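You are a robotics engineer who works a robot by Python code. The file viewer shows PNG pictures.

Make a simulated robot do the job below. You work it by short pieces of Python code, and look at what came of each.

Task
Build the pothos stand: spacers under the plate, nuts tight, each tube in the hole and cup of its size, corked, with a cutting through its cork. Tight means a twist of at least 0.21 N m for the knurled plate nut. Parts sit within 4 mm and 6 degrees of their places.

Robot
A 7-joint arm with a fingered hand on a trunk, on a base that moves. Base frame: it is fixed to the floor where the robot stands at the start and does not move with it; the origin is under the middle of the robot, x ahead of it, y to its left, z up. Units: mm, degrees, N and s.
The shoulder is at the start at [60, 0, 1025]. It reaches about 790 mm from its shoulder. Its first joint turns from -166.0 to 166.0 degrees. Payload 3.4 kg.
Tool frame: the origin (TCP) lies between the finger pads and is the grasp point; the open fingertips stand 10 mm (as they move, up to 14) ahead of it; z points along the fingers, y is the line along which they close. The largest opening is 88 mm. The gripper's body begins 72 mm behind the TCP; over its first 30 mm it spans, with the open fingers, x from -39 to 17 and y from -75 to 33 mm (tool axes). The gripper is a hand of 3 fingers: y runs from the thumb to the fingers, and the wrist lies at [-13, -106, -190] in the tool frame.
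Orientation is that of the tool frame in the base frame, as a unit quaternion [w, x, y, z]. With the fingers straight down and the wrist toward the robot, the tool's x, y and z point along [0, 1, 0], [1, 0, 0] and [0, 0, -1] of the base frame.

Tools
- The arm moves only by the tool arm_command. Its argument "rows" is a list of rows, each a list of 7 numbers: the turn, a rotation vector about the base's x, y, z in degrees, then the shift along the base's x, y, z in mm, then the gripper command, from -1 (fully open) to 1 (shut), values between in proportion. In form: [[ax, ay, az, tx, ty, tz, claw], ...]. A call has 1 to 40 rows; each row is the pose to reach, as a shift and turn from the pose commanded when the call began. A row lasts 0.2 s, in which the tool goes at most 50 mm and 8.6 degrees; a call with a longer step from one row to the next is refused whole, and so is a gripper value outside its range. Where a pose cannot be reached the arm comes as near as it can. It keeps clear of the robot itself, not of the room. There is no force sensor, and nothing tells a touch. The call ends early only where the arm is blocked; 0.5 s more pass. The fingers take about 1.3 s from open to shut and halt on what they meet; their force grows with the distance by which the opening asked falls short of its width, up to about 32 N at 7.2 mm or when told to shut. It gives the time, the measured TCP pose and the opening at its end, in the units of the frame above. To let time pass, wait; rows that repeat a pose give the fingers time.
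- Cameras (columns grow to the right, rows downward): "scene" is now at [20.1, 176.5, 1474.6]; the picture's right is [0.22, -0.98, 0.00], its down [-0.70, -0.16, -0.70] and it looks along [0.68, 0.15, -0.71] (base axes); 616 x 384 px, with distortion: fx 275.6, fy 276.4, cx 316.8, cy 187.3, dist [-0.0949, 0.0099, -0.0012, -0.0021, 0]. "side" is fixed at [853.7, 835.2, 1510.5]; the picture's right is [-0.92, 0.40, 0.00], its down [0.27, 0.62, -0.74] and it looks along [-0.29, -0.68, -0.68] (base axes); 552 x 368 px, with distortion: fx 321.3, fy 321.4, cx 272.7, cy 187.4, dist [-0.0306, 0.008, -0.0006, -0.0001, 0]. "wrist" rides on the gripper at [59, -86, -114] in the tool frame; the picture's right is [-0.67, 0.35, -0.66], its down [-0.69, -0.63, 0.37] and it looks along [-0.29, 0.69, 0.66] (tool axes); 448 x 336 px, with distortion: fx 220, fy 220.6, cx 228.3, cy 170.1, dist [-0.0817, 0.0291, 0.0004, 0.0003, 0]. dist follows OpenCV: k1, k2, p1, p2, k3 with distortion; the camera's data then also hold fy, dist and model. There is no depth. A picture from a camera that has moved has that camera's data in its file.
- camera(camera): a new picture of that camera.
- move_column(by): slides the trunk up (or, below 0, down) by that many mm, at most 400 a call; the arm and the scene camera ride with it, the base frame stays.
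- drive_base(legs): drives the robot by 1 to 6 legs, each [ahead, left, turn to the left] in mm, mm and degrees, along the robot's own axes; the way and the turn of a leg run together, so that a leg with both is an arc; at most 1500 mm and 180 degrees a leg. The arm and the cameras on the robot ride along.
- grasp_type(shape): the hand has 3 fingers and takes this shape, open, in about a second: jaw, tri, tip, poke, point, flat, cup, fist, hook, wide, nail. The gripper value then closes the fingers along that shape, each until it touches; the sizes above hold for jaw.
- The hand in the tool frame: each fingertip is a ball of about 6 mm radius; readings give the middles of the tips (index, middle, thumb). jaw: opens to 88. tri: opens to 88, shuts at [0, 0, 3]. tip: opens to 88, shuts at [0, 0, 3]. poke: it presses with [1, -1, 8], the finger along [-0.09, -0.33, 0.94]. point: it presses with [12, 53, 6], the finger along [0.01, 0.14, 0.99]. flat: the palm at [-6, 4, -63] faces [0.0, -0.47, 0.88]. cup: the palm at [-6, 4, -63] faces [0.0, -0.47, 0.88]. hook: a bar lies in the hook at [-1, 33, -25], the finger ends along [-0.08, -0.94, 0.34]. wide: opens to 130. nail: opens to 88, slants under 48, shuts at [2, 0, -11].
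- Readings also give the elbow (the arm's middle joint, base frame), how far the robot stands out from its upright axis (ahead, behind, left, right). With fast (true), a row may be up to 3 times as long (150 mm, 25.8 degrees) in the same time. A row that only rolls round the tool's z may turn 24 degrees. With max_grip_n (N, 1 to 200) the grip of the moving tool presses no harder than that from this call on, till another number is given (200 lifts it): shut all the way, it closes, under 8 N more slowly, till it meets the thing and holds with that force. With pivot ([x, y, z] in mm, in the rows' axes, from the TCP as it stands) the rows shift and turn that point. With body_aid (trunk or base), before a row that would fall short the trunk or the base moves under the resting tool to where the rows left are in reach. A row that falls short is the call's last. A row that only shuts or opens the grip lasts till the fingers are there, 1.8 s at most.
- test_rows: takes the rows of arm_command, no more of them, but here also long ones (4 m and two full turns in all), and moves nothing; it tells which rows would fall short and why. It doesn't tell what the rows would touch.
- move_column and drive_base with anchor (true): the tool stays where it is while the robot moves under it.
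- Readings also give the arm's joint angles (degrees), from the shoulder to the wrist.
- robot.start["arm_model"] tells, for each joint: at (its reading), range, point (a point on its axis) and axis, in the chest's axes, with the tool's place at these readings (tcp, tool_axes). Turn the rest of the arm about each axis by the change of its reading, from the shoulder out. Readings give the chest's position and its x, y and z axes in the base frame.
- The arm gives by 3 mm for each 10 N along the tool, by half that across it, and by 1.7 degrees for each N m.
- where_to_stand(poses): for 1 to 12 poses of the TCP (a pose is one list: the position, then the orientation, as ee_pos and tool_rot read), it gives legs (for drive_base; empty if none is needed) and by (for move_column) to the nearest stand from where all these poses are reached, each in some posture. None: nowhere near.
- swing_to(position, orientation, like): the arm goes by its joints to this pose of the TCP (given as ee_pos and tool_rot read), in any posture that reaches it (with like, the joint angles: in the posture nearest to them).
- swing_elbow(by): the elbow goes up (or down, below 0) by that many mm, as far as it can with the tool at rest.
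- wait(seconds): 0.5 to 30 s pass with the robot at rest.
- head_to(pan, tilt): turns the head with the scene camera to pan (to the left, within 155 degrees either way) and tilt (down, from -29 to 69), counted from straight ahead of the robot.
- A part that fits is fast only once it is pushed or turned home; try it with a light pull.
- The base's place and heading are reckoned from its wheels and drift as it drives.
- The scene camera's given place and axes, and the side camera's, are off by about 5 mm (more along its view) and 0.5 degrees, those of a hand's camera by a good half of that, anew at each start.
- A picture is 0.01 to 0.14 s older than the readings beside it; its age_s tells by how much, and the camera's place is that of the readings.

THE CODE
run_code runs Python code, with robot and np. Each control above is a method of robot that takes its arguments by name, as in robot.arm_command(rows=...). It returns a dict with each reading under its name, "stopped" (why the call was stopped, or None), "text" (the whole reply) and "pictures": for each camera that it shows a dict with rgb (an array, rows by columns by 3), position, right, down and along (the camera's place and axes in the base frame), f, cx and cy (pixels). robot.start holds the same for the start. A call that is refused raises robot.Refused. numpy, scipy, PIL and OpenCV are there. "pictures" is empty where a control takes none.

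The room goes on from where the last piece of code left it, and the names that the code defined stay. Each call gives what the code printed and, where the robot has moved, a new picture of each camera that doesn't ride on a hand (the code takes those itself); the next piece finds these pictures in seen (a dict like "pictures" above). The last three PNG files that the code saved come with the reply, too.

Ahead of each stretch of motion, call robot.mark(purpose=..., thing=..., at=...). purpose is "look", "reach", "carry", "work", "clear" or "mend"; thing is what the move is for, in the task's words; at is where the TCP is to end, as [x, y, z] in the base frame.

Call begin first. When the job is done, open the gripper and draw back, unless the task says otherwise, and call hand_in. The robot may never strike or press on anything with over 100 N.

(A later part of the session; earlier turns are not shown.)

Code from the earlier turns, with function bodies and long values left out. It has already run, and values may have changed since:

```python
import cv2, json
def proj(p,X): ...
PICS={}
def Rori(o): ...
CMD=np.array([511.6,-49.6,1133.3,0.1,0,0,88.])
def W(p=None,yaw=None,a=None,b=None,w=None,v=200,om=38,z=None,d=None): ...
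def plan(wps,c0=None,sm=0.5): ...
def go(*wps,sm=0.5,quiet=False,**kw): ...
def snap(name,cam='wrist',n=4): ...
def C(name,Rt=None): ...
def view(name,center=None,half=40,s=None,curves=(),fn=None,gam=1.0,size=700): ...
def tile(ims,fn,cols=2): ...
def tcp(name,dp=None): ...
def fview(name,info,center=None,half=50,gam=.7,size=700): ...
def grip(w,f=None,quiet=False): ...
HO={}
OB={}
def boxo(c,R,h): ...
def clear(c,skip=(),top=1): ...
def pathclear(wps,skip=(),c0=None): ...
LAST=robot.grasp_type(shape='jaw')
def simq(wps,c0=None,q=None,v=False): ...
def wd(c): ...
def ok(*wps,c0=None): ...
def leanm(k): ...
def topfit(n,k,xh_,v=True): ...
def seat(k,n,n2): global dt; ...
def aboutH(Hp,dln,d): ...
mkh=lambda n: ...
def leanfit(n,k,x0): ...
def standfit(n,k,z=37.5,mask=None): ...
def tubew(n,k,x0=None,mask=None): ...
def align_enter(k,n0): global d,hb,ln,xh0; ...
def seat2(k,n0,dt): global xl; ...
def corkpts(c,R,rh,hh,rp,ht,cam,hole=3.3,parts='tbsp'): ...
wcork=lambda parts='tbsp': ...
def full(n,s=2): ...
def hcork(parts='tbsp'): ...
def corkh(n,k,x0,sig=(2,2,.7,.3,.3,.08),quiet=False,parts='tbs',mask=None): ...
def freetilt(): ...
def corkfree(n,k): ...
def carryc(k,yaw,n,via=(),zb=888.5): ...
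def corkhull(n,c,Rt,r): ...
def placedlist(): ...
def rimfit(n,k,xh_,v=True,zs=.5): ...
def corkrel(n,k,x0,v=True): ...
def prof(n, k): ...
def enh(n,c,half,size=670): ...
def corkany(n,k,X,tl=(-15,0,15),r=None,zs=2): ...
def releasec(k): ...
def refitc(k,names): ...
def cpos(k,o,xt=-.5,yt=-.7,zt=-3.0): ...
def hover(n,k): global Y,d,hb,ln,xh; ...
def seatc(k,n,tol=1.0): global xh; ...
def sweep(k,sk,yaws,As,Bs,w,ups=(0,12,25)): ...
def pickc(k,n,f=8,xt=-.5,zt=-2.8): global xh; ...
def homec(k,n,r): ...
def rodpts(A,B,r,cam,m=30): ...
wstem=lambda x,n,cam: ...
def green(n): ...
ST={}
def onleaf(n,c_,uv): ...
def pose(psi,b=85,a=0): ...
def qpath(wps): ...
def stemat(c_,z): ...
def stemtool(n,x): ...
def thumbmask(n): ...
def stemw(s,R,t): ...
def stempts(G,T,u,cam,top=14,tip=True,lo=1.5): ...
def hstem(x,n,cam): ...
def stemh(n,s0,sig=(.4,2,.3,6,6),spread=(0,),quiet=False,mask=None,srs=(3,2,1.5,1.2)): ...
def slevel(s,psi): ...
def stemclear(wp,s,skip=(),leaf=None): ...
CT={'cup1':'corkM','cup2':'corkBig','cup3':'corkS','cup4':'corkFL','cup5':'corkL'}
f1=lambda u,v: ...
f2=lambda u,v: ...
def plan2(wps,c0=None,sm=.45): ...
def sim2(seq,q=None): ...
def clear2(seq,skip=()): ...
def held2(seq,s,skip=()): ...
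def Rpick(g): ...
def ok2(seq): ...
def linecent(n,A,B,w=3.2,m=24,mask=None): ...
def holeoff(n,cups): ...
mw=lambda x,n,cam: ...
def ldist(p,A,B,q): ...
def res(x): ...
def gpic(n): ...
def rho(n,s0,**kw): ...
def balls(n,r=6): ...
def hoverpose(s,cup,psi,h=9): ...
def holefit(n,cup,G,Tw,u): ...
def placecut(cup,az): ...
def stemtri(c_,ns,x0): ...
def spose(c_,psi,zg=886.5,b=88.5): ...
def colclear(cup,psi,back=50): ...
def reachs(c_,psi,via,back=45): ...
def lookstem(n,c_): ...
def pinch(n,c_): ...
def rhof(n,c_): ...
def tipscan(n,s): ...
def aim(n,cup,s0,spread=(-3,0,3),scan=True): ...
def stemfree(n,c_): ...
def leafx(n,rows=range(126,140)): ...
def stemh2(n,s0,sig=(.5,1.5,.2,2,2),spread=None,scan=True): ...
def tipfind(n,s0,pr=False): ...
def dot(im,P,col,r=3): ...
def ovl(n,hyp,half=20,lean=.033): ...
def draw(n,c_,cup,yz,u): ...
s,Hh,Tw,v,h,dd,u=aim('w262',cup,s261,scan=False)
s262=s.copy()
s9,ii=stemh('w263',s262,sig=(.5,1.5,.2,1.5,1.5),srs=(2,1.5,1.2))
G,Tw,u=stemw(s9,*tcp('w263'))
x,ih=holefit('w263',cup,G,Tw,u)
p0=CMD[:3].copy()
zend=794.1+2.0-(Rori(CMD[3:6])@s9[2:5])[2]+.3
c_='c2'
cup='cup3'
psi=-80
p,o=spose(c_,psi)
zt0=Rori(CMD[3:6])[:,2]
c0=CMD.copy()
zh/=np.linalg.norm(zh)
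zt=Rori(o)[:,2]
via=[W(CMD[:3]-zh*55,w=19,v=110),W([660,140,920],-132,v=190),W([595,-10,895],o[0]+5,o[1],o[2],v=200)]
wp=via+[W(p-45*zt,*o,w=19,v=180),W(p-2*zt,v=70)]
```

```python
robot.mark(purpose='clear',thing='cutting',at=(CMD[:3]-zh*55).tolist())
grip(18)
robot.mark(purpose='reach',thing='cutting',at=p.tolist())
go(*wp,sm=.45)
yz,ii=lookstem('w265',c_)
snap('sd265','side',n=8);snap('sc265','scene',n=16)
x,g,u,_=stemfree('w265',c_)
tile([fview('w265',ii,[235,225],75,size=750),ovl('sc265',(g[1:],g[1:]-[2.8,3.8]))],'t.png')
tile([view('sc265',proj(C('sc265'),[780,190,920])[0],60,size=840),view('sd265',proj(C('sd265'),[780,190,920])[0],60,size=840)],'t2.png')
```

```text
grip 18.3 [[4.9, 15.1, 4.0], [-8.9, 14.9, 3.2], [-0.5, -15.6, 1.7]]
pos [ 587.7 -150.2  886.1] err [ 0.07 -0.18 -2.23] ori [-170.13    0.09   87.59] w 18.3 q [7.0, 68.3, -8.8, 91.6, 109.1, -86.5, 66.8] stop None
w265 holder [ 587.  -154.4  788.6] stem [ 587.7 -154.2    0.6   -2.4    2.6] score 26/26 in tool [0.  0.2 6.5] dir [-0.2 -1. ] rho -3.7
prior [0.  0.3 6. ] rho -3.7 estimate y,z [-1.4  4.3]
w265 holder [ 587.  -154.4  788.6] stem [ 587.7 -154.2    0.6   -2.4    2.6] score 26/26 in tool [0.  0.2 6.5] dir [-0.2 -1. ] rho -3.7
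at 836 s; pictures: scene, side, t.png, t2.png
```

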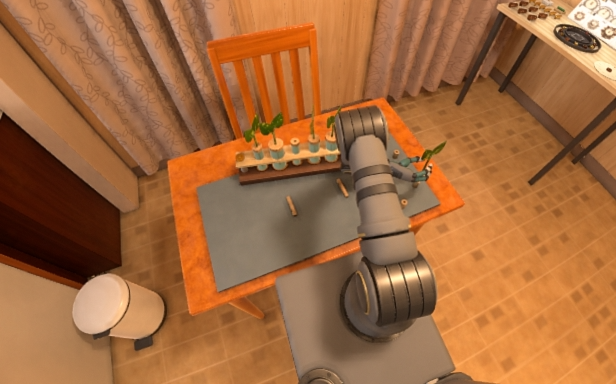

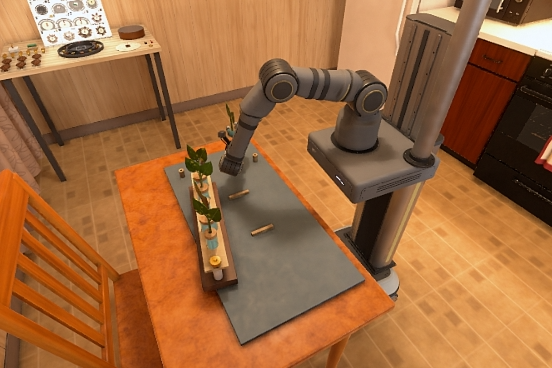

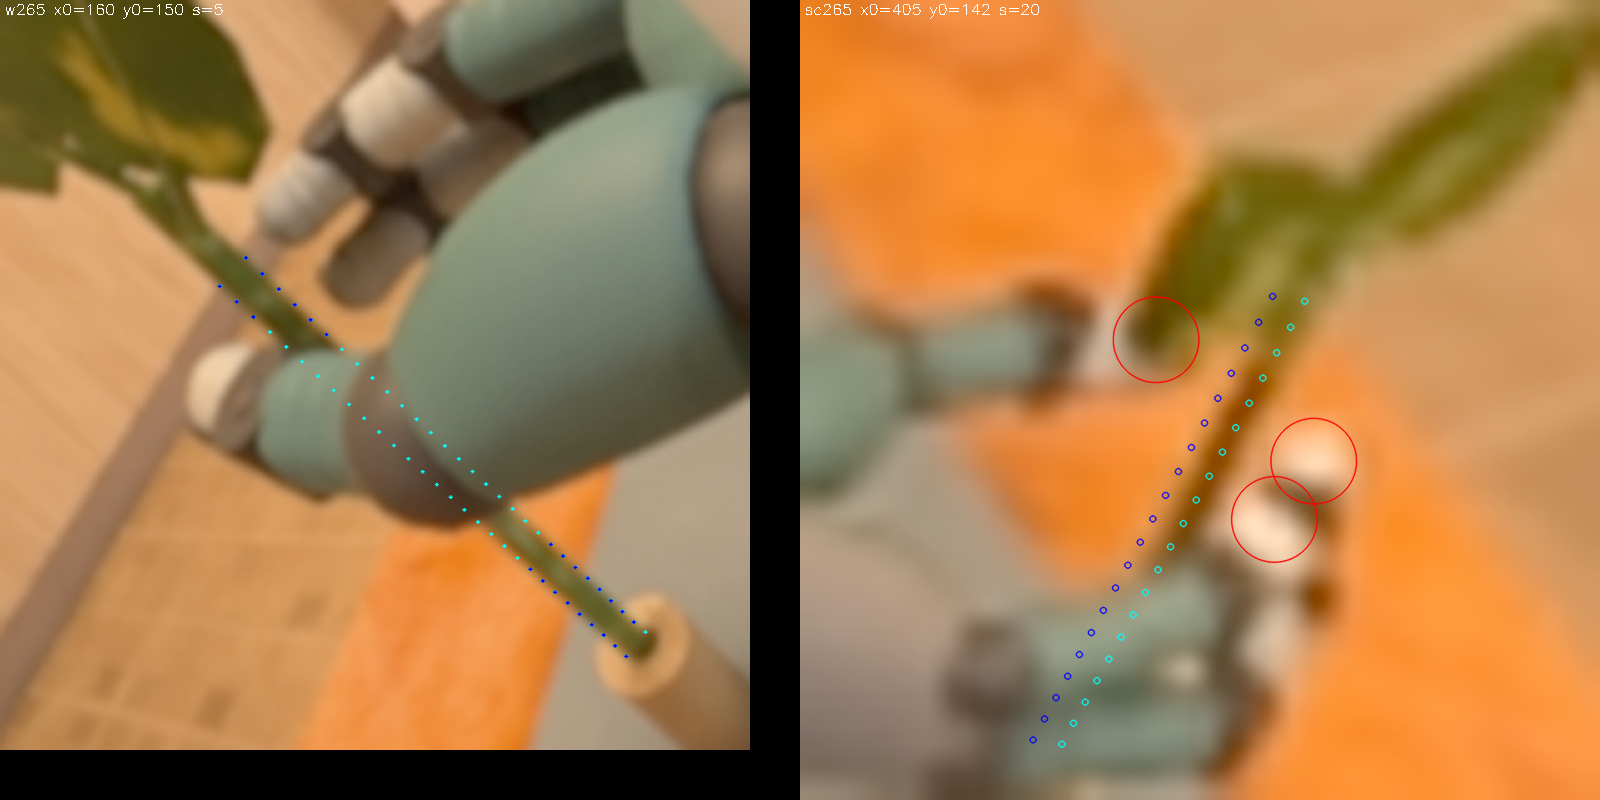

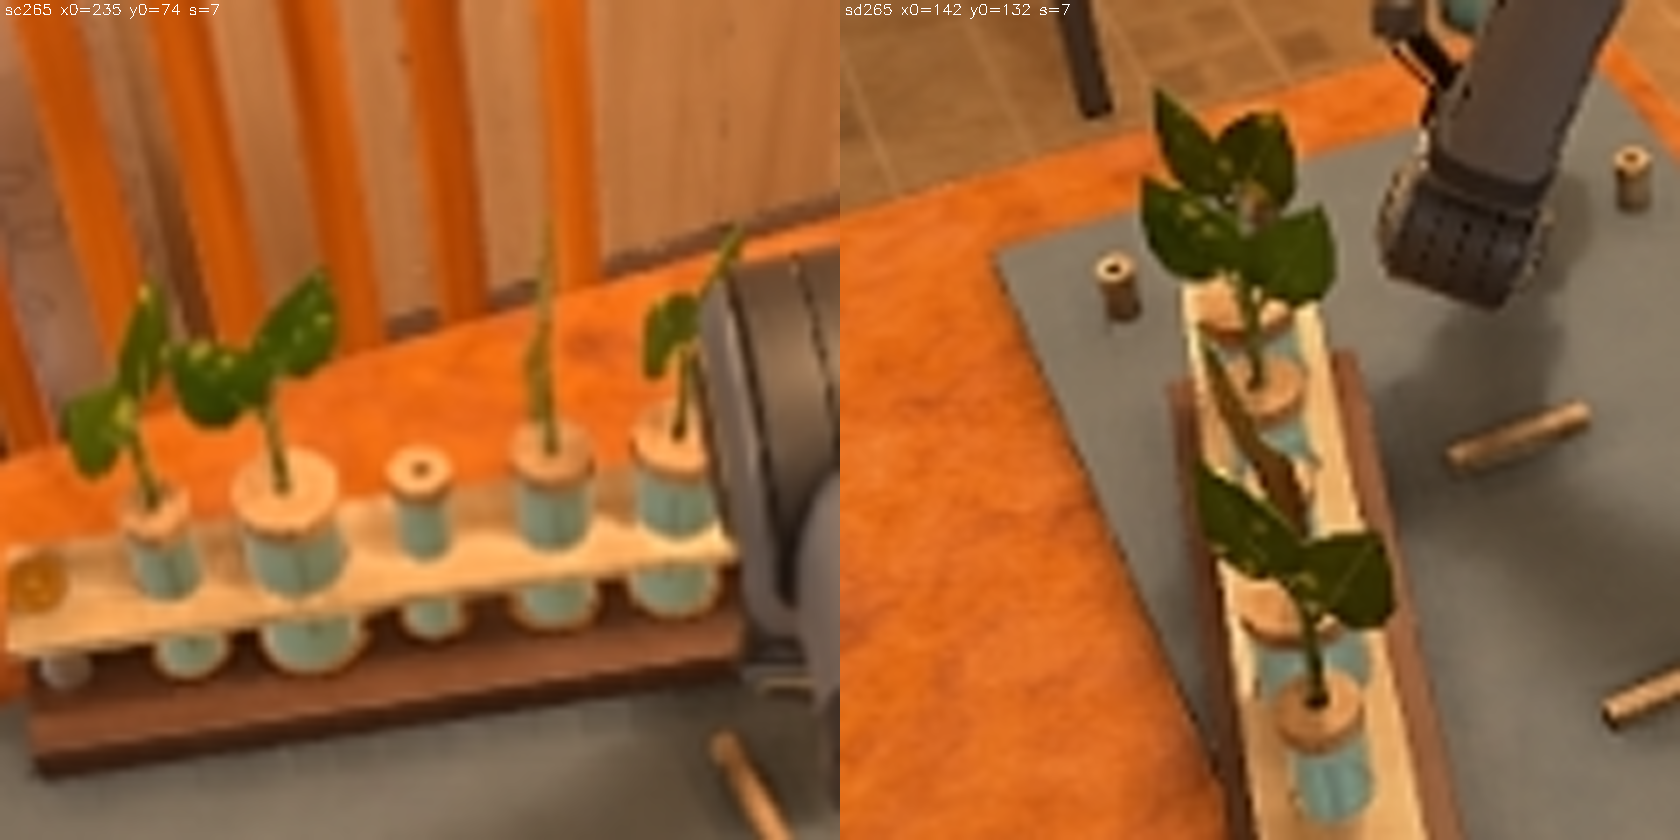

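```python
go(W(d=Rori(CMD[3:6])@[0,0,3.1],v=14),sm=.2)
r,u,ii=rhof('w266',c_)
if abs(r+1.8)<.8:
    grip(2.5,4)
    r,u,ii=rhof('w267',c_)
    ft=np.array(LAST['fingertips']);yc=(ft[2,1]+.64*ft[0,1]+.36*ft[1,1])/2;yc=.75*yc-.15;z=(.8*yc-r)/.6;print(yc,z)
    tile([fview('w267',ii,[235,225],75,size=750)],'t.png',cols=1)
else:
    snap('sc266','scene',n=16);x,g,u,_=stemfree('w266',c_);tile([fview('w266',ii,[235,225],75,size=750),ovl('sc266',(g[1:],g[1:]-[2.8,3.8]))],'t.png')
```

```text
pos [ 588.4 -154.4  885.6] err [ 0.23 -1.33 -2.6 ] ori [-170.02    0.11   87.48] w 18.3 q [7.4, 68.6, -9.0, 91.1, 108.8, -86.1, 66.5] stop None
w266 holder [ 587.1 -154.3  788.4] stem [ 587.9 -154.2    0.6   -2.6    2.6] score 26/27 in tool [ 0.  -0.1  2.2] dir [-0.2 -1. ] rho -1.3
rho -1.3 [[4.9, 15.1, 4.0], [-8.9, 14.9, 3.2], [-0.5, -15.6, 1.7]]
grip 3.5 [[5.8, 6.1, 3.2], [-10.4, 6.9, 3.4], [-0.1, -9.2, 2.8]]
w267 holder [ 588.1 -152.4  788.1] stem [ 587.9 -153.     1.1   -2.7    2.6] score 22/24 in tool [ 0.  -0.7  1.2] dir [-0.5 -0.9] rho -1.3
rho -1.3 [[5.8, 6.1, 3.2], [-10.4, 6.9, 3.4], [-0.1, -9.2, 2.8]]
-1.2044999999999997 0.5742504554121524
at 838 s; pictures: scene, side, t.png
```

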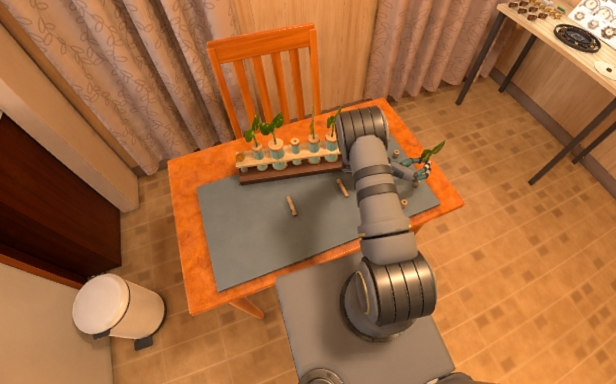

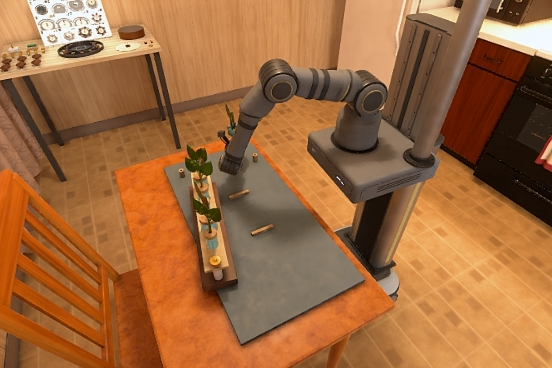

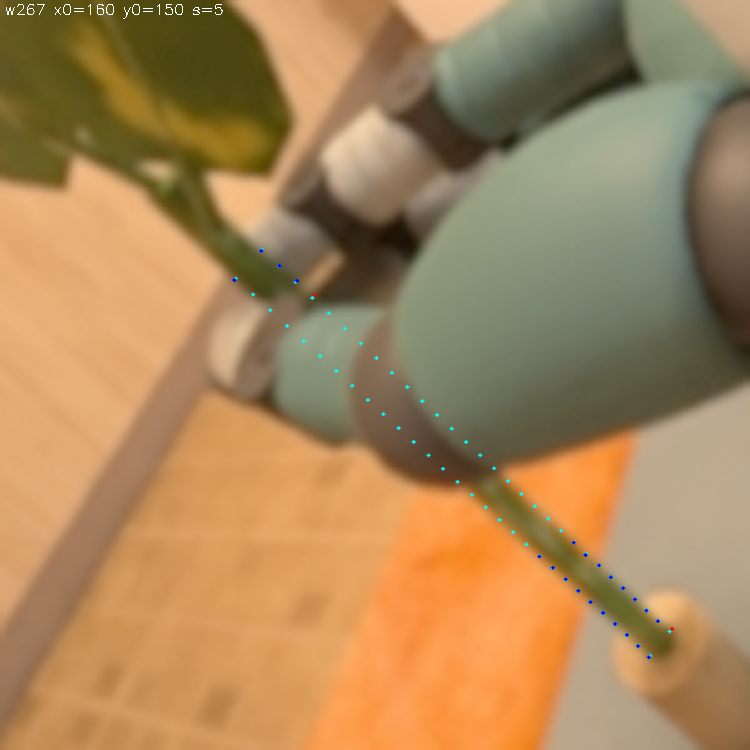

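```python
snap('w268',n=6)
x,g,u,ii=stemfree('w268',c_)
for n_,y_,z_,ty,tz in(('w235',-.3,3.7,-1,13),('w249',-.3,2.7,3,11),('w259',-1.2,3.7,0,7),('w267',-1,1,-2,3),('w268',-1,1,-2,3)):
    s_,i_=stemh(n_,[y_,z_,-92,y_+(ty-y_)*.74,z_+(tz-z_)*.74],sig=(.3,1.5,.1,3,3),quiet=True,srs=(2,1.5,1.2));print(n_,s_.round(1),'rho %.2f'%(.8*s_[0]-.6*s_[1]),PICS[n_]['fingertips'])
tile([view(n_,[213,208],24,gam=.7,size=576) for n_ in['w235','w249','w259','w246','w268','w243']],'t.png',cols=3)
```

```text
w268 holder [ 588.2 -152.2  788.1] stem [ 588.  -152.9    1.1   -2.7    2.6] score 22/24 in tool [ 0.  -0.8  1.1] dir [-0.5 -0.9] rho -1.3
w235 [ -0.3   3.7 -92.    1.   10.3] rho -2.48 [[3.7, 7.7, 2.1], [-8.4, 9.5, 2.9], [0.1, -7.6, 2.1]]
w249 [ -0.3   2.8 -92.    2.6   6.8] rho -1.94 [[6.3, 7.6, 3.4], [-9.2, 8.3, 3.0], [0.4, -8.2, 2.5]]
w259 [ -1.2   3.6 -92.   -0.4   6.1] rho -3.14 [[5.4, 5.7, 2.9], [-9.3, 6.7, 2.4], [-0.6, -8.9, 2.1]]
w267 [ -1.    1.  -92.    0.3   2.9] rho -1.43 [[5.8, 6.1, 3.2], [-10.4, 6.9, 3.4], [-0.1, -9.2, 2.8]]
w268 [ -1.1   1.  -92.    0.2   2.9] rho -1.44 [[5.8, 6.1, 3.2], [-10.4, 6.9, 3.4], [-0.1, -9.2, 2.8]]
at 838 s; pictures: t.png
```

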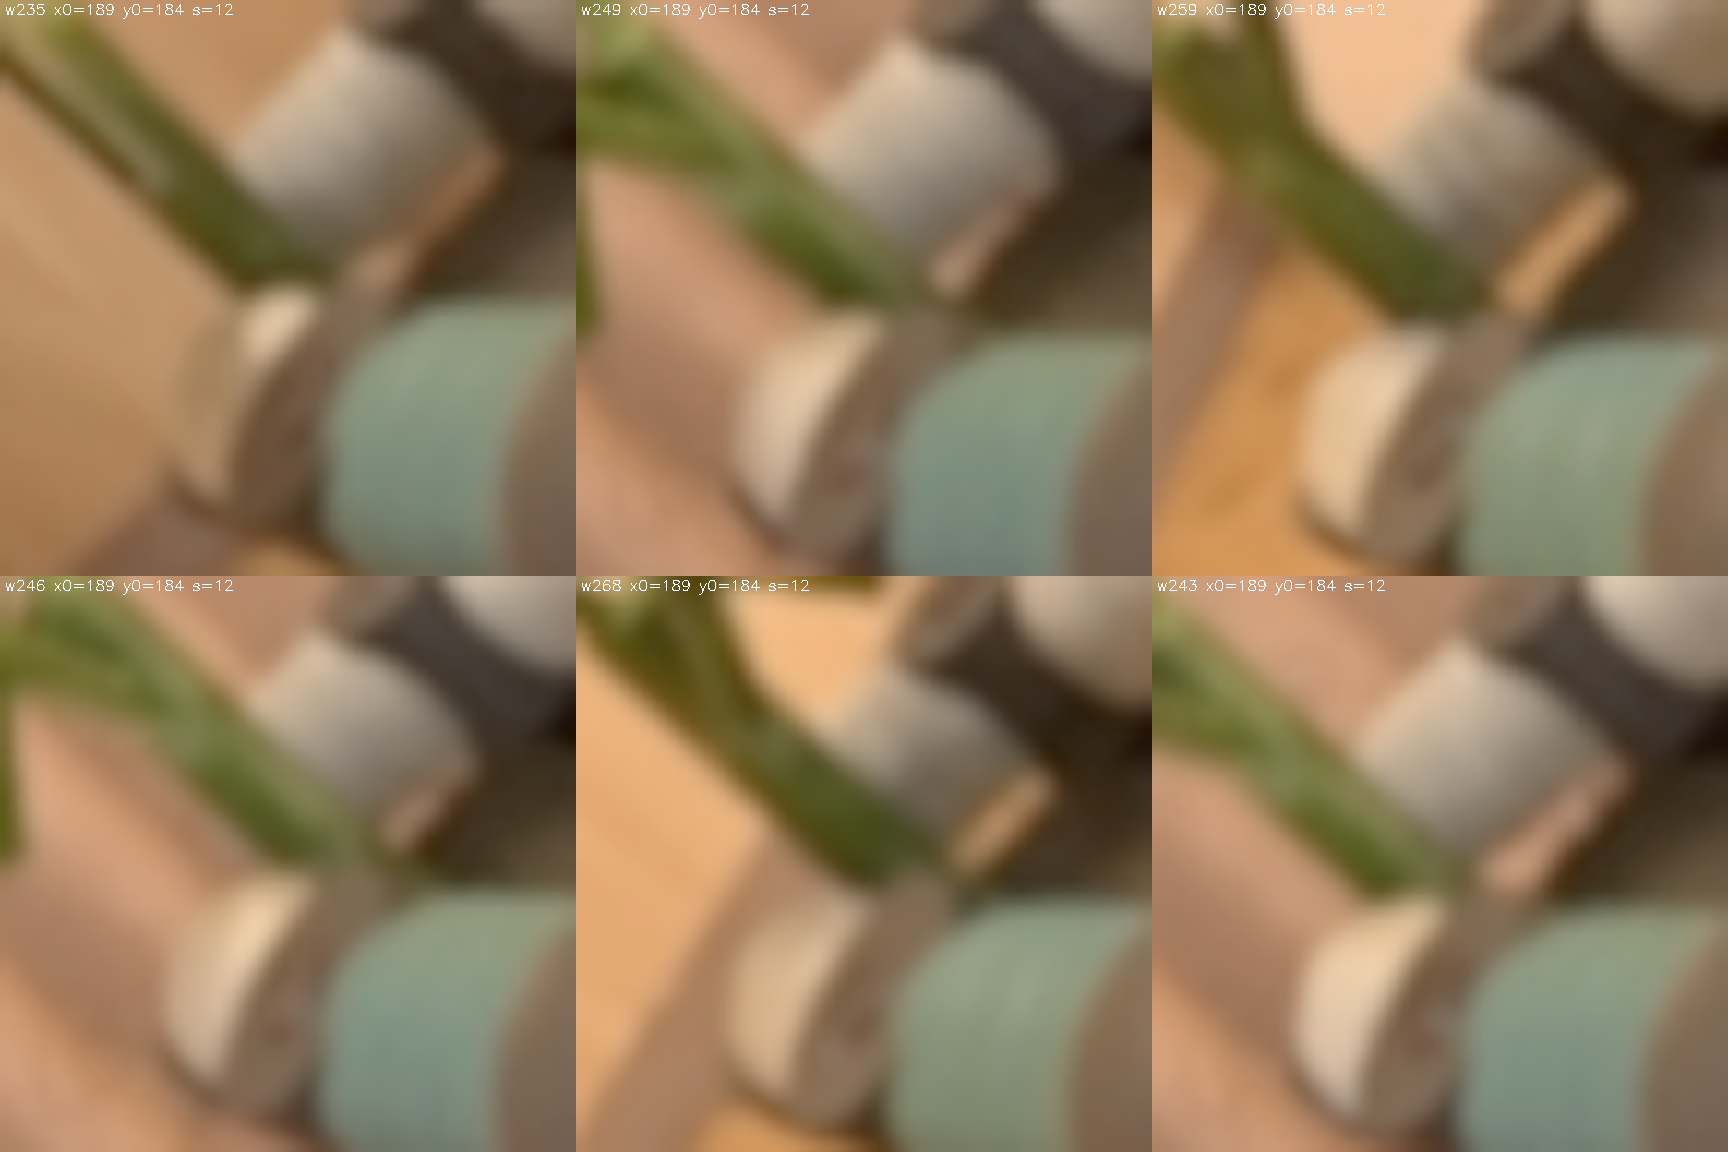

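```python
robot.mark(purpose='mend',thing='cutting',at=(CMD[:3]+Rori(CMD[3:6])@[0,0,-1.8]).tolist())
grip(13)
go(W(d=Rori(CMD[3:6])@[0,0,-1.8],v=12),sm=.2)
r,u,ii=rhof('w269',c_)
snap('sc269','scene',n=16);x,g,u,_=stemfree('w269',c_);tile([fview('w269',ii,[235,225],75,size=750),ovl('sc269',(g[1:],g[1:]-[2.8,3.8]))],'t.png')
```

```text
grip 12.6 [[5.0, 11.5, 3.6], [-10.2, 12.8, 2.7], [0.1, -11.5, 1.9]]
pos [ 587.3 -152.2  886.4] err [-0.56 -0.9  -1.88] ori [-170.02    0.11   87.48] w 12.8 q [7.2, 68.4, -8.9, 91.2, 109.0, -86.3, 66.5] stop None
w269 holder [ 586.5 -153.3  788.3] stem [ 587.  -153.4    2.7   -3.7    2.6] score 25/25 in tool [ 0.  -1.1  5.2] dir [-1.3 -0.2] rho -4.0
rho -4.0 [[5.0, 11.5, 3.6], [-10.2, 12.8, 2.7], [0.0, -12.9, 1.5]]
w269 holder [ 586.5 -153.3  788.3] stem [ 587.  -153.4    2.7   -3.7    2.6] score 25/25 in tool [ 0.  -1.1  5.2] dir [-1.3 -0.2] rho -4.0
at 840 s; pictures: scene, side, t.png
```

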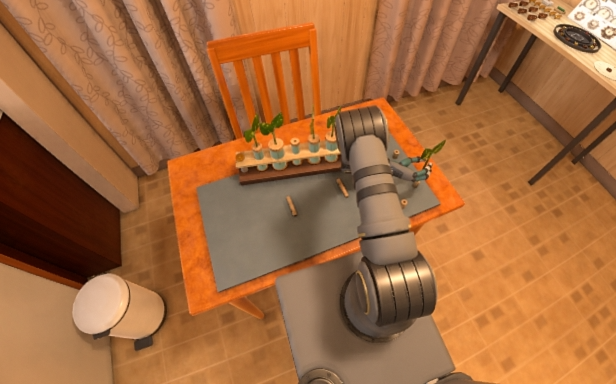

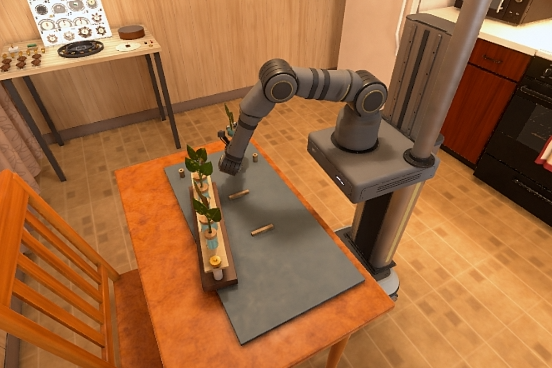

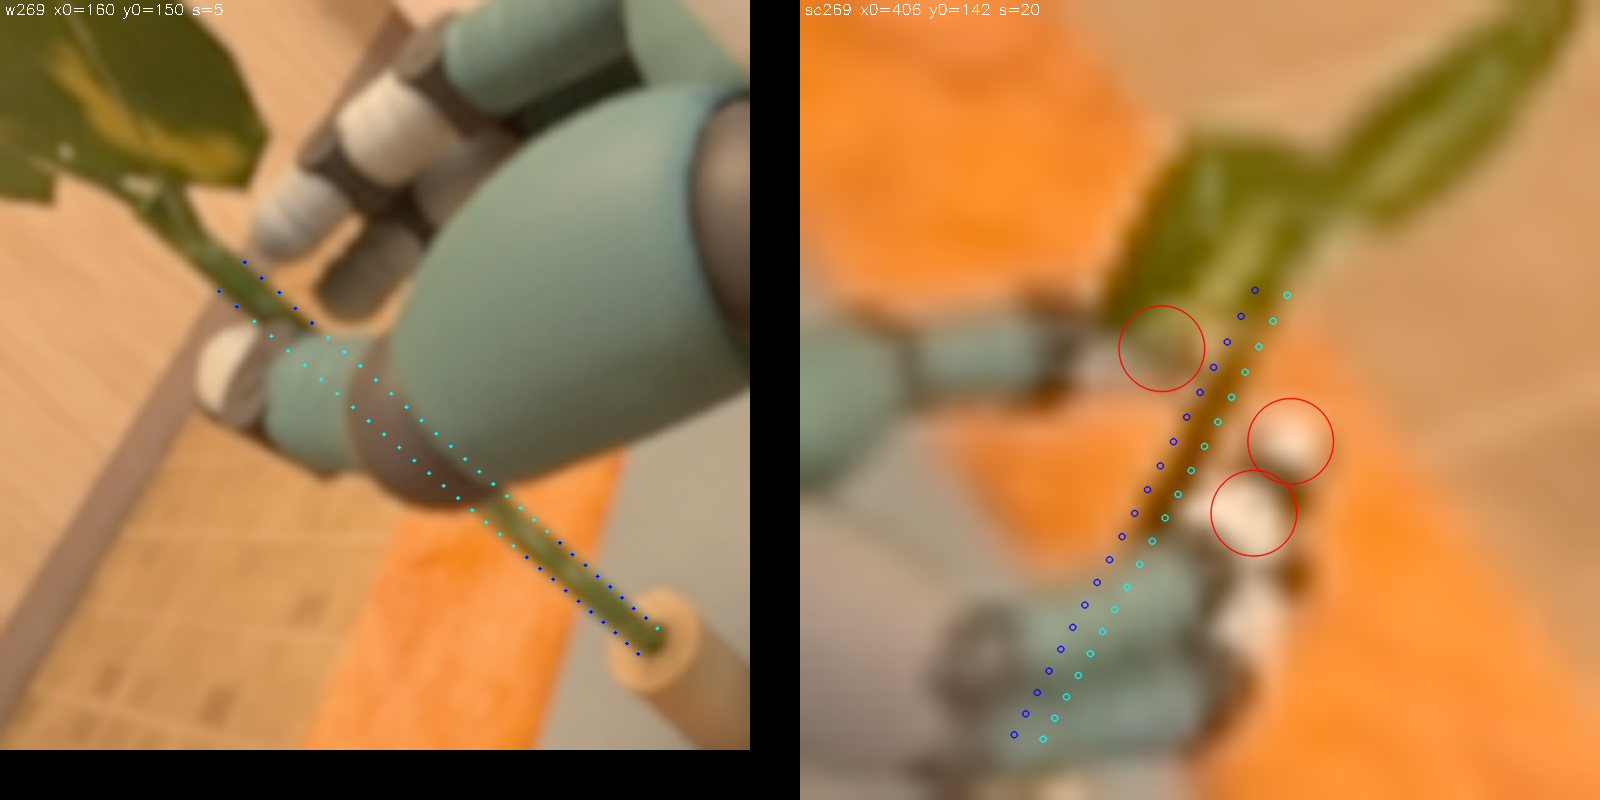

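```python
go(W(d=Rori(CMD[3:6])@[0,-1.1,0.6],v=10),sm=.2)
r,u,ii=rhof('w270',c_)
if abs(r+2.7)<.9:
    grip(2.5,4)
    r,u,ii=rhof('w271',c_)
    ft=np.array(LAST['fingertips']);yc=(ft[2,1]+.64*ft[0,1]+.36*ft[1,1])/2;yc=.75*yc-.15;z=(.8*yc-r)/.6;print(yc,z)
    tile([fview('w271',ii,[235,225],75,size=750),view('w271',[213,208],24,gam=.7,size=576)],'t.png')
else:
    snap('sc270','scene',n=16);x,g,u,_=stemfree('w270',c_);tile([fview('w270',ii,[235,225],75,size=750),ovl('sc270',(g[1:],g[1:]-[2.8,3.8]))],'t.png')
```

```text
pos [ 588.6 -152.5  886.2] err [-0.45 -0.8  -2.05] ori [-170.02    0.11   87.48] w 12.8 q [7.2, 68.6, -8.9, 90.8, 109.0, -86.4, 66.3] stop None
w270 holder [ 586.6 -155.1  788.5] stem [ 587.4 -154.4    2.8   -3.7    2.6] score 24/26 in tool [0.  0.3 5.3] dir [-1.3 -0.1] rho -3.0
rho -3.0 [[5.0, 11.5, 3.6], [-10.2, 12.8, 2.7], [0.0, -12.9, 1.5]]
grip 4.6 [[4.7, 7.0, 3.0], [-8.8, 8.3, 3.1], [-0.2, -9.0, 2.2]]
w271 holder [ 586.9 -154.3  788.4] stem [ 587.6 -154.1    2.6   -3.5    2.6] score 20/21 in tool [0.  0.1 4.8] dir [-1.2 -0.3] rho -2.8
rho -2.8 [[4.7, 7.0, 3.0], [-8.8, 8.3, 3.1], [-0.2, -9.0, 2.2]]
-0.7244999999999998 3.7327883718989296
at 842 s; pictures: scene, side, t.png
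```

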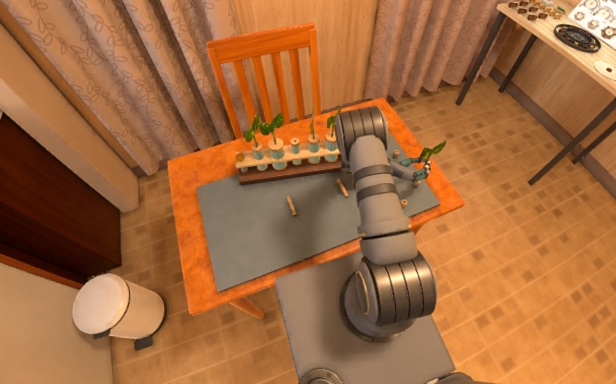

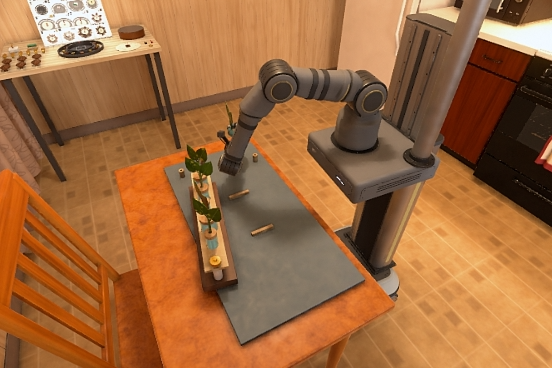

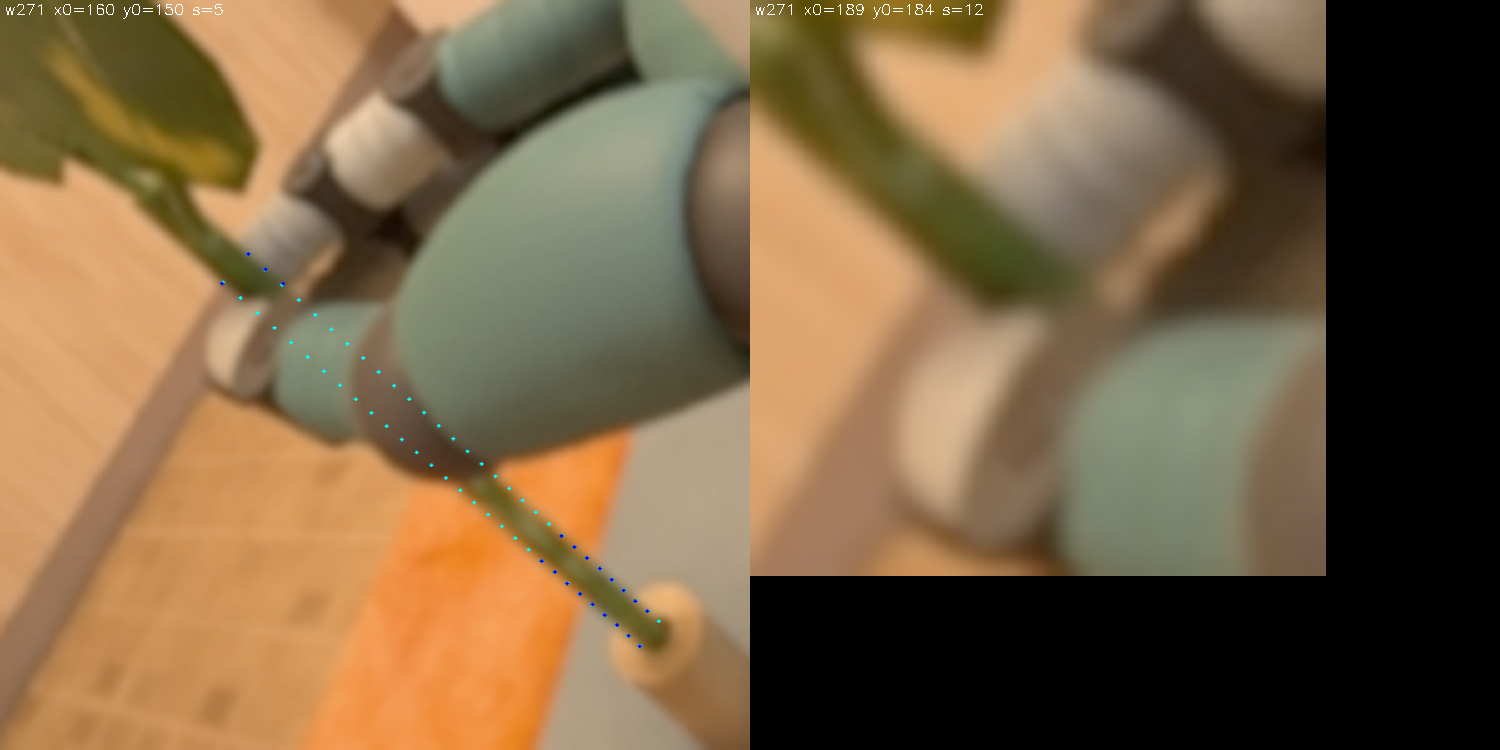

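```python
u271=u.copy()
def ray(n,uv):
    p=C(n);K=np.array([[p['f'],0,p['cx']],[0,p.get('fy',p['f']),p['cy']],[0,0,1]]);x=cv2.undistortPoints(np.array([[uv]],float),K,np.array(p['dist'],float))[0,0]
    d=np.array(p['right'])*x[0]+np.array(p['down'])*x[1]+np.array(p['along']);return np.array(p['position']),d/np.linalg.norm(d)
def tri2(obs):
    A=np.zeros((3,3));b=np.zeros(3)
    for n,uv in obs:
        o_,d=ray(n,uv);M=np.eye(3)-np.outer(d,d);A+=M;b+=M@o_
    P=np.linalg.solve(A,b);return P.round(1),[np.round(proj(C(n),P)[0]-uv,1) for n,uv in obs]
zc=lambda x,y:(235+x/7-.5,74+y/7-.5);zs=lambda x,y:(142+(x-840)/7-.5,132+y/7-.5)
print('cup2 right tip',tri2([('sc265',zc(326,266)),('sd265',zs(1201,332))]))
print('cup4 far tip',tri2([('sc265',zc(549,205)),('sd265',zs(1143,176))]))
print('cup4 near tip',tri2([('sc265',zc(540,330)),('sd265',zs(1322,203))]))
print('cup5 far tip',tri2([('sc265',zc(742,225)),('sd265',zs(1159,88))]))
print('cup1 far tip',tri2([('sc265',zc(155,278)),('sd265',zs(1200,462))]))
print('cup1 near tip',tri2([('sc265',zc(68,398)),('sd265',zs(1380,530))]))
print('hole1',tri2([('sc265',zc(156,503)),('sd265',zs(1318,700))]),'hole4',tri2([('sc265',zc(551,448)),('sd265',zs(1258,385))]))
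print(OB['cup2l'])
```

```text
cup2 right tip (array([798.4, 219.3, 997.2]), [array([-0.2,  0.5]), array([-0.5, -0.5])])
cup4 far tip (array([ 798.6,  128. , 1002.1]), [array([-0.3,  0.7]), array([-0.5, -0.6])])
cup4 near tip (array([740.2, 151.4, 991.3]), [array([-0.8,  1.9]), array([-1.5, -1.5])])
cup5 far tip (array([778.6,  52.8, 988.5]), [array([-0.2,  0.6]), array([-0.5, -0.5])])
cup1 far tip (array([813.4, 284.3, 997.5]), [array([-0.2,  0.4]), array([-0.4, -0.3])])
cup1 near tip (array([767.5, 328.4, 989.9]), [array([-0.4,  0.8]), array([-0.8, -0.6])])
hole1 (array([794. , 307.2, 893.7]), [array([-0.1,  0.3]), array([-0.3, -0.2])]) hole4 (array([772.1, 136.7, 893.2]), [array([-0. ,  0.1]), array([-0.1, -0.1])])
('b', array([785.8, 253. , 966. ]), array([[-0.17, -0.98,  0.  ],
       [ 0.98, -0.17,  0.  ],
       [ 0.  ,  0.  ,  1.  ]]), array([39.,  3., 32.]))
at 842 s; pictures: none, as the robot has not moved
```

```python
def setleaf(cup_,c,az,hw=37):
    a=np.radians(az);OB[cup_+'l']=boxo(np.r_[c,968],np.array([[np.cos(a),-np.sin(a),0],[np.sin(a),np.cos(a),0],[0,0,1]]),[hw,3,34])
setleaf('cup2',[789.5,252.5],104);setleaf('cup4',[770.5,139],158);setleaf('cup1',[791,306],136)
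for ps in(-35,-30,-27,-24,-20):print(ps,colclear('cup3',ps))
s,ii=draw('w272',c_,cup,np.array([-.75,3.6]),u271)
R,t=tcp('w272');G,Tw,uw=stemw(s,R,t)
tile([fview('w272',ii,Tw,30),fview('w272',ii,G,45)],'t.png')
psi=-29
ph,oh=hoverpose(s,cup,psi,h=9);print(ph,oh)
wp=[W([592,-135,965],v=120),W([635,10,1034],oh[0]-18,v=160),W([680,170,1040],*oh,v=160),W(ph+[-35,8,8],v=140),W(ph,v=70)]
print(pathclear(wp),stemclear(wp,s),stemclear(wp,s,skip=[CT[cup]+'in','tubeSin','c2h']),simq(wp),ok(*wp))
```

```text
-35 ((10.9, 'cup2l', 6), 502)
-30 ((11.6, 'cup2l', 6), 484)
-27 ((12.0, 'cup2l', 6), 473)
-24 ((9.7, 'cup4l', 3), 463)
-20 ((6.4, 'cup4l', 3), 449)
pos [ 591.9 -153.7  926.9] err [ 1.69 -0.66 -1.35] ori [-170.02    0.11   87.48] w 4.6 q [6.7, 61.1, -9.6, 95.8, 108.3, -86.7, 63.8] stop None
[[5.4, 5.1, 2.7], [-8.8, 8.3, 3.1], [-0.2, -9.0, 2.2]]
w272 scan [5.7 9.5] stem [  -0.8    3.6 -124.3    5.2    9. ] rho -2.8
[ 770.58  202.01 1028.83] [-119.      2.78   87.52]
((26.6, 'cup2l', 6), array([ 771.,  202., 1029., -119.,    3.,   88.,    2.])) (7.1, 'corkSin', array([ 771.,  202., 1029.])) (23.5, 'cup2l', array([ 771.,  202., 1029.])) (array([-26.,  48.,   7.,  92.,  94., -95.,  51.]), 33, np.float64(0.0)) True
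at 843 s; pictures: scene, side, t.png
```

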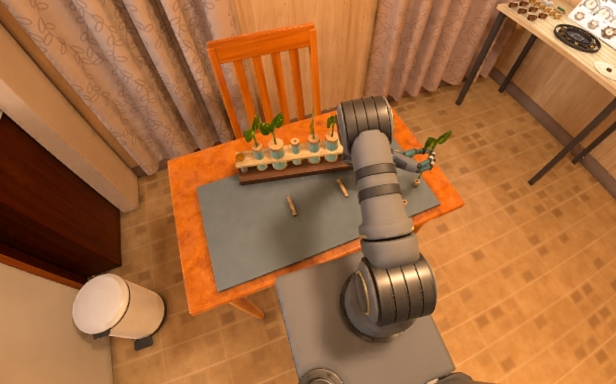

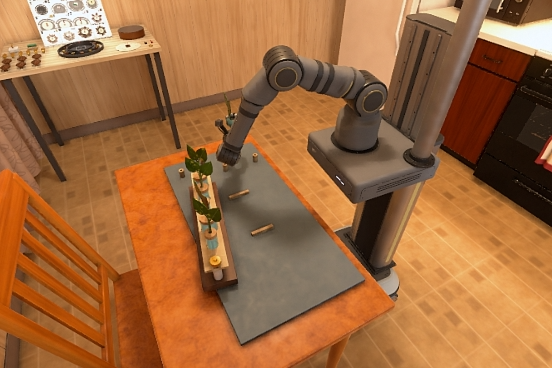

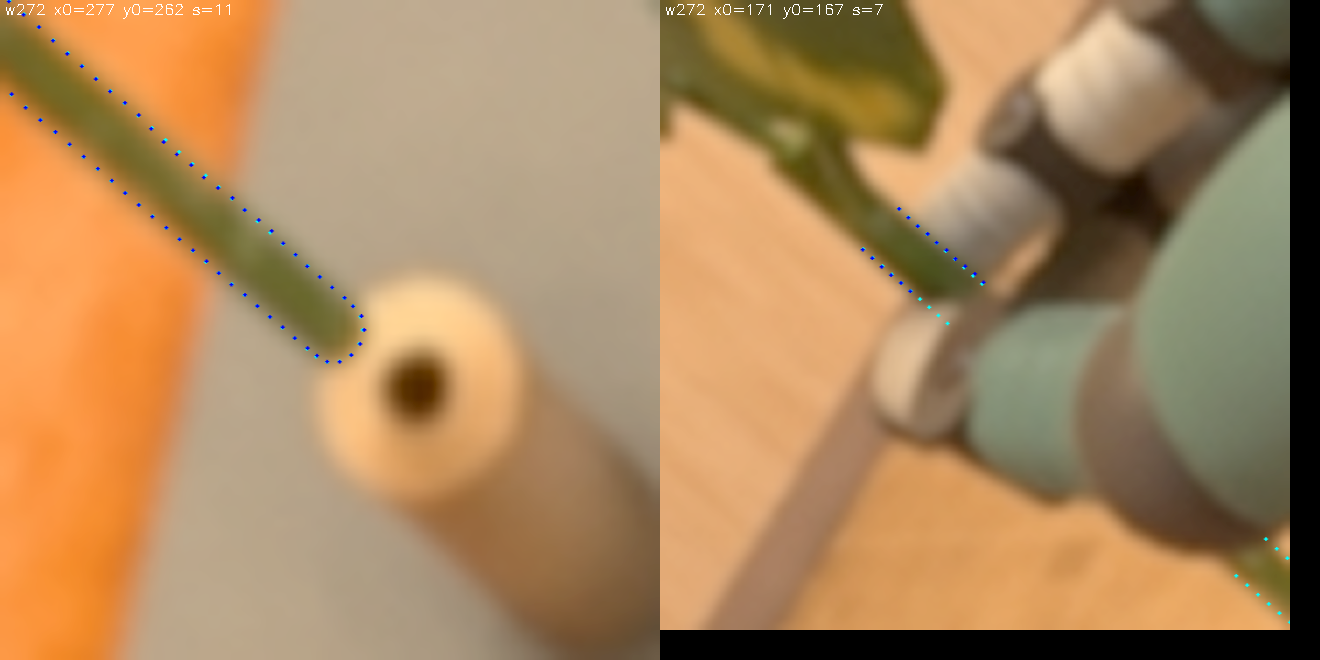

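```python
go(*wp,sm=.45);print(LAST['fingertips'])
snap('w273',n=2);s272=s.copy()
s,Hh,Tw,v,h,dd,u=aim('w273',cup,s272)
```

```text
pos [ 769.9  202.5 1027.7] err [-0.68  0.49 -1.13] ori [-118.89    2.56   87.58] w 3.1 q [-25.5, 48.5, 7.6, 91.6, 93.5, -95.7, 51.1] stop None
[[5.6, 6.6, 2.6], [-10.0, 7.1, 3.5], [0.1, -7.7, 2.2]]
w273 scan [20.2  2.8] stem [  -0.8    4.  -124.2   21.1    3.4] rho -3.1
w273 hole [779.9 191.1 893.8  13.2] tip [761.1 189.7 902.5] h 8.7 miss along ray [16.58  7.79] ray [ 0.25 -0.73 -1.  ] lean [6.  5.2]
at 848 s; pictures: scene, side, t.png
```

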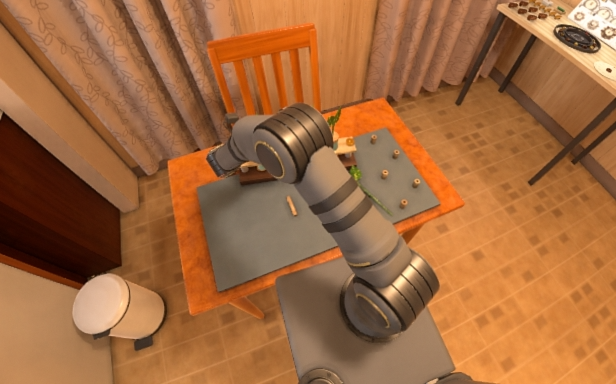

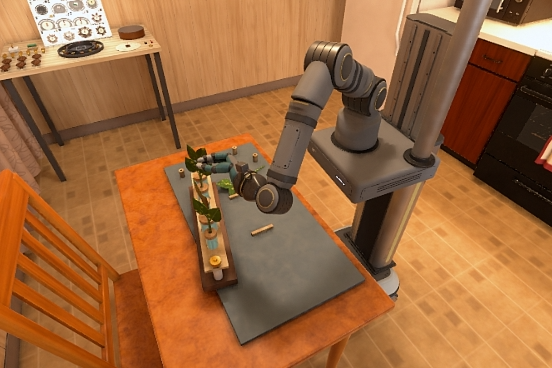

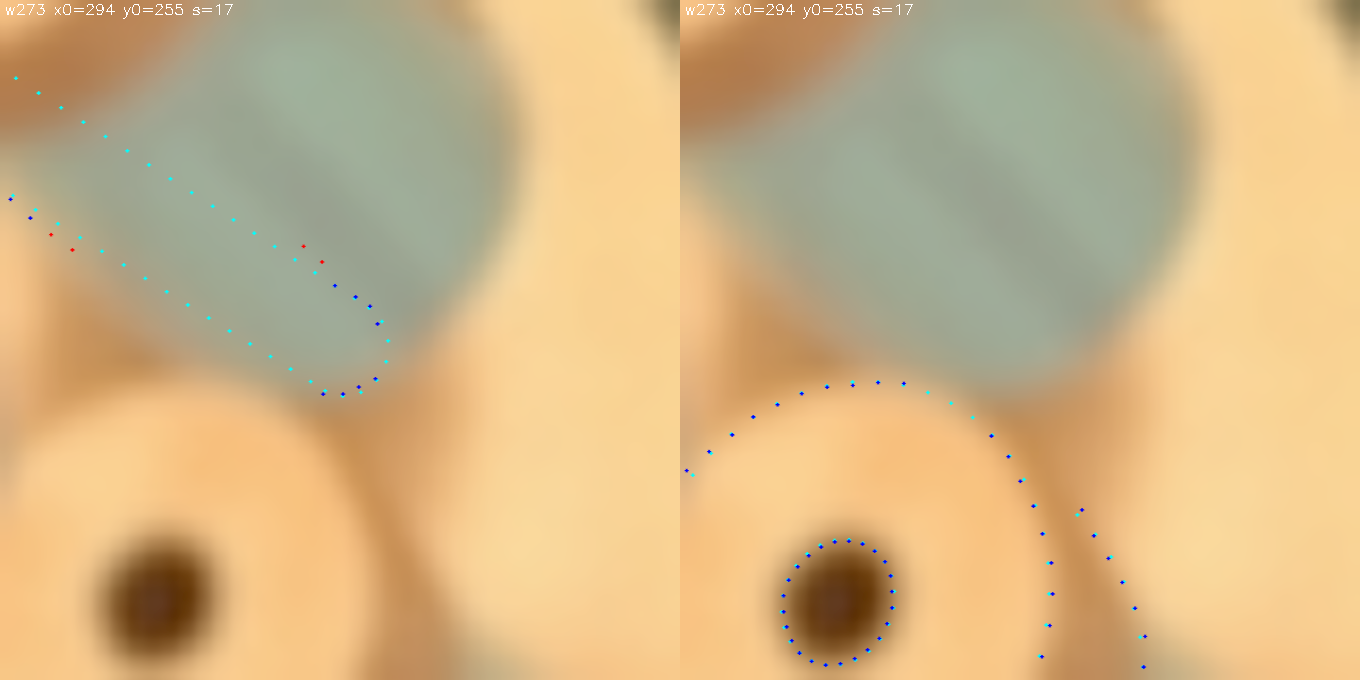

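```python
snap('sc273','scene',n=16);snap('sd273','side',n=16);snap('w274',n=6)
tile([view('sc273',[372,188],45,gam=.8,size=900),view('sd273',[240,185],45,gam=.8,size=900)],'t.png')
tile([cv2.resize(PICS['w274']['rgb'],None,fx=3,fy=3,interpolation=cv2.INTER_CUBIC)],'t2.png',cols=1)
print(OB['rest1'],OB['rest2'])
```

```text
('b', array([636., 252., 766.]), array([[-0.08, -1.  ,  0.  ],
       [ 1.  , -0.08,  0.  ],
       [ 0.  ,  0.  ,  1.  ]]), array([ 5., 37.,  6.])) ('b', array([648.,  79., 766.]), array([[-0.08, -1.  ,  0.  ],
       [ 1.  , -0.08,  0.  ],
       [ 0.  ,  0.  ,  1.  ]]), array([ 5., 37.,  6.]))
at 848 s; pictures: t.png, t2.png
```

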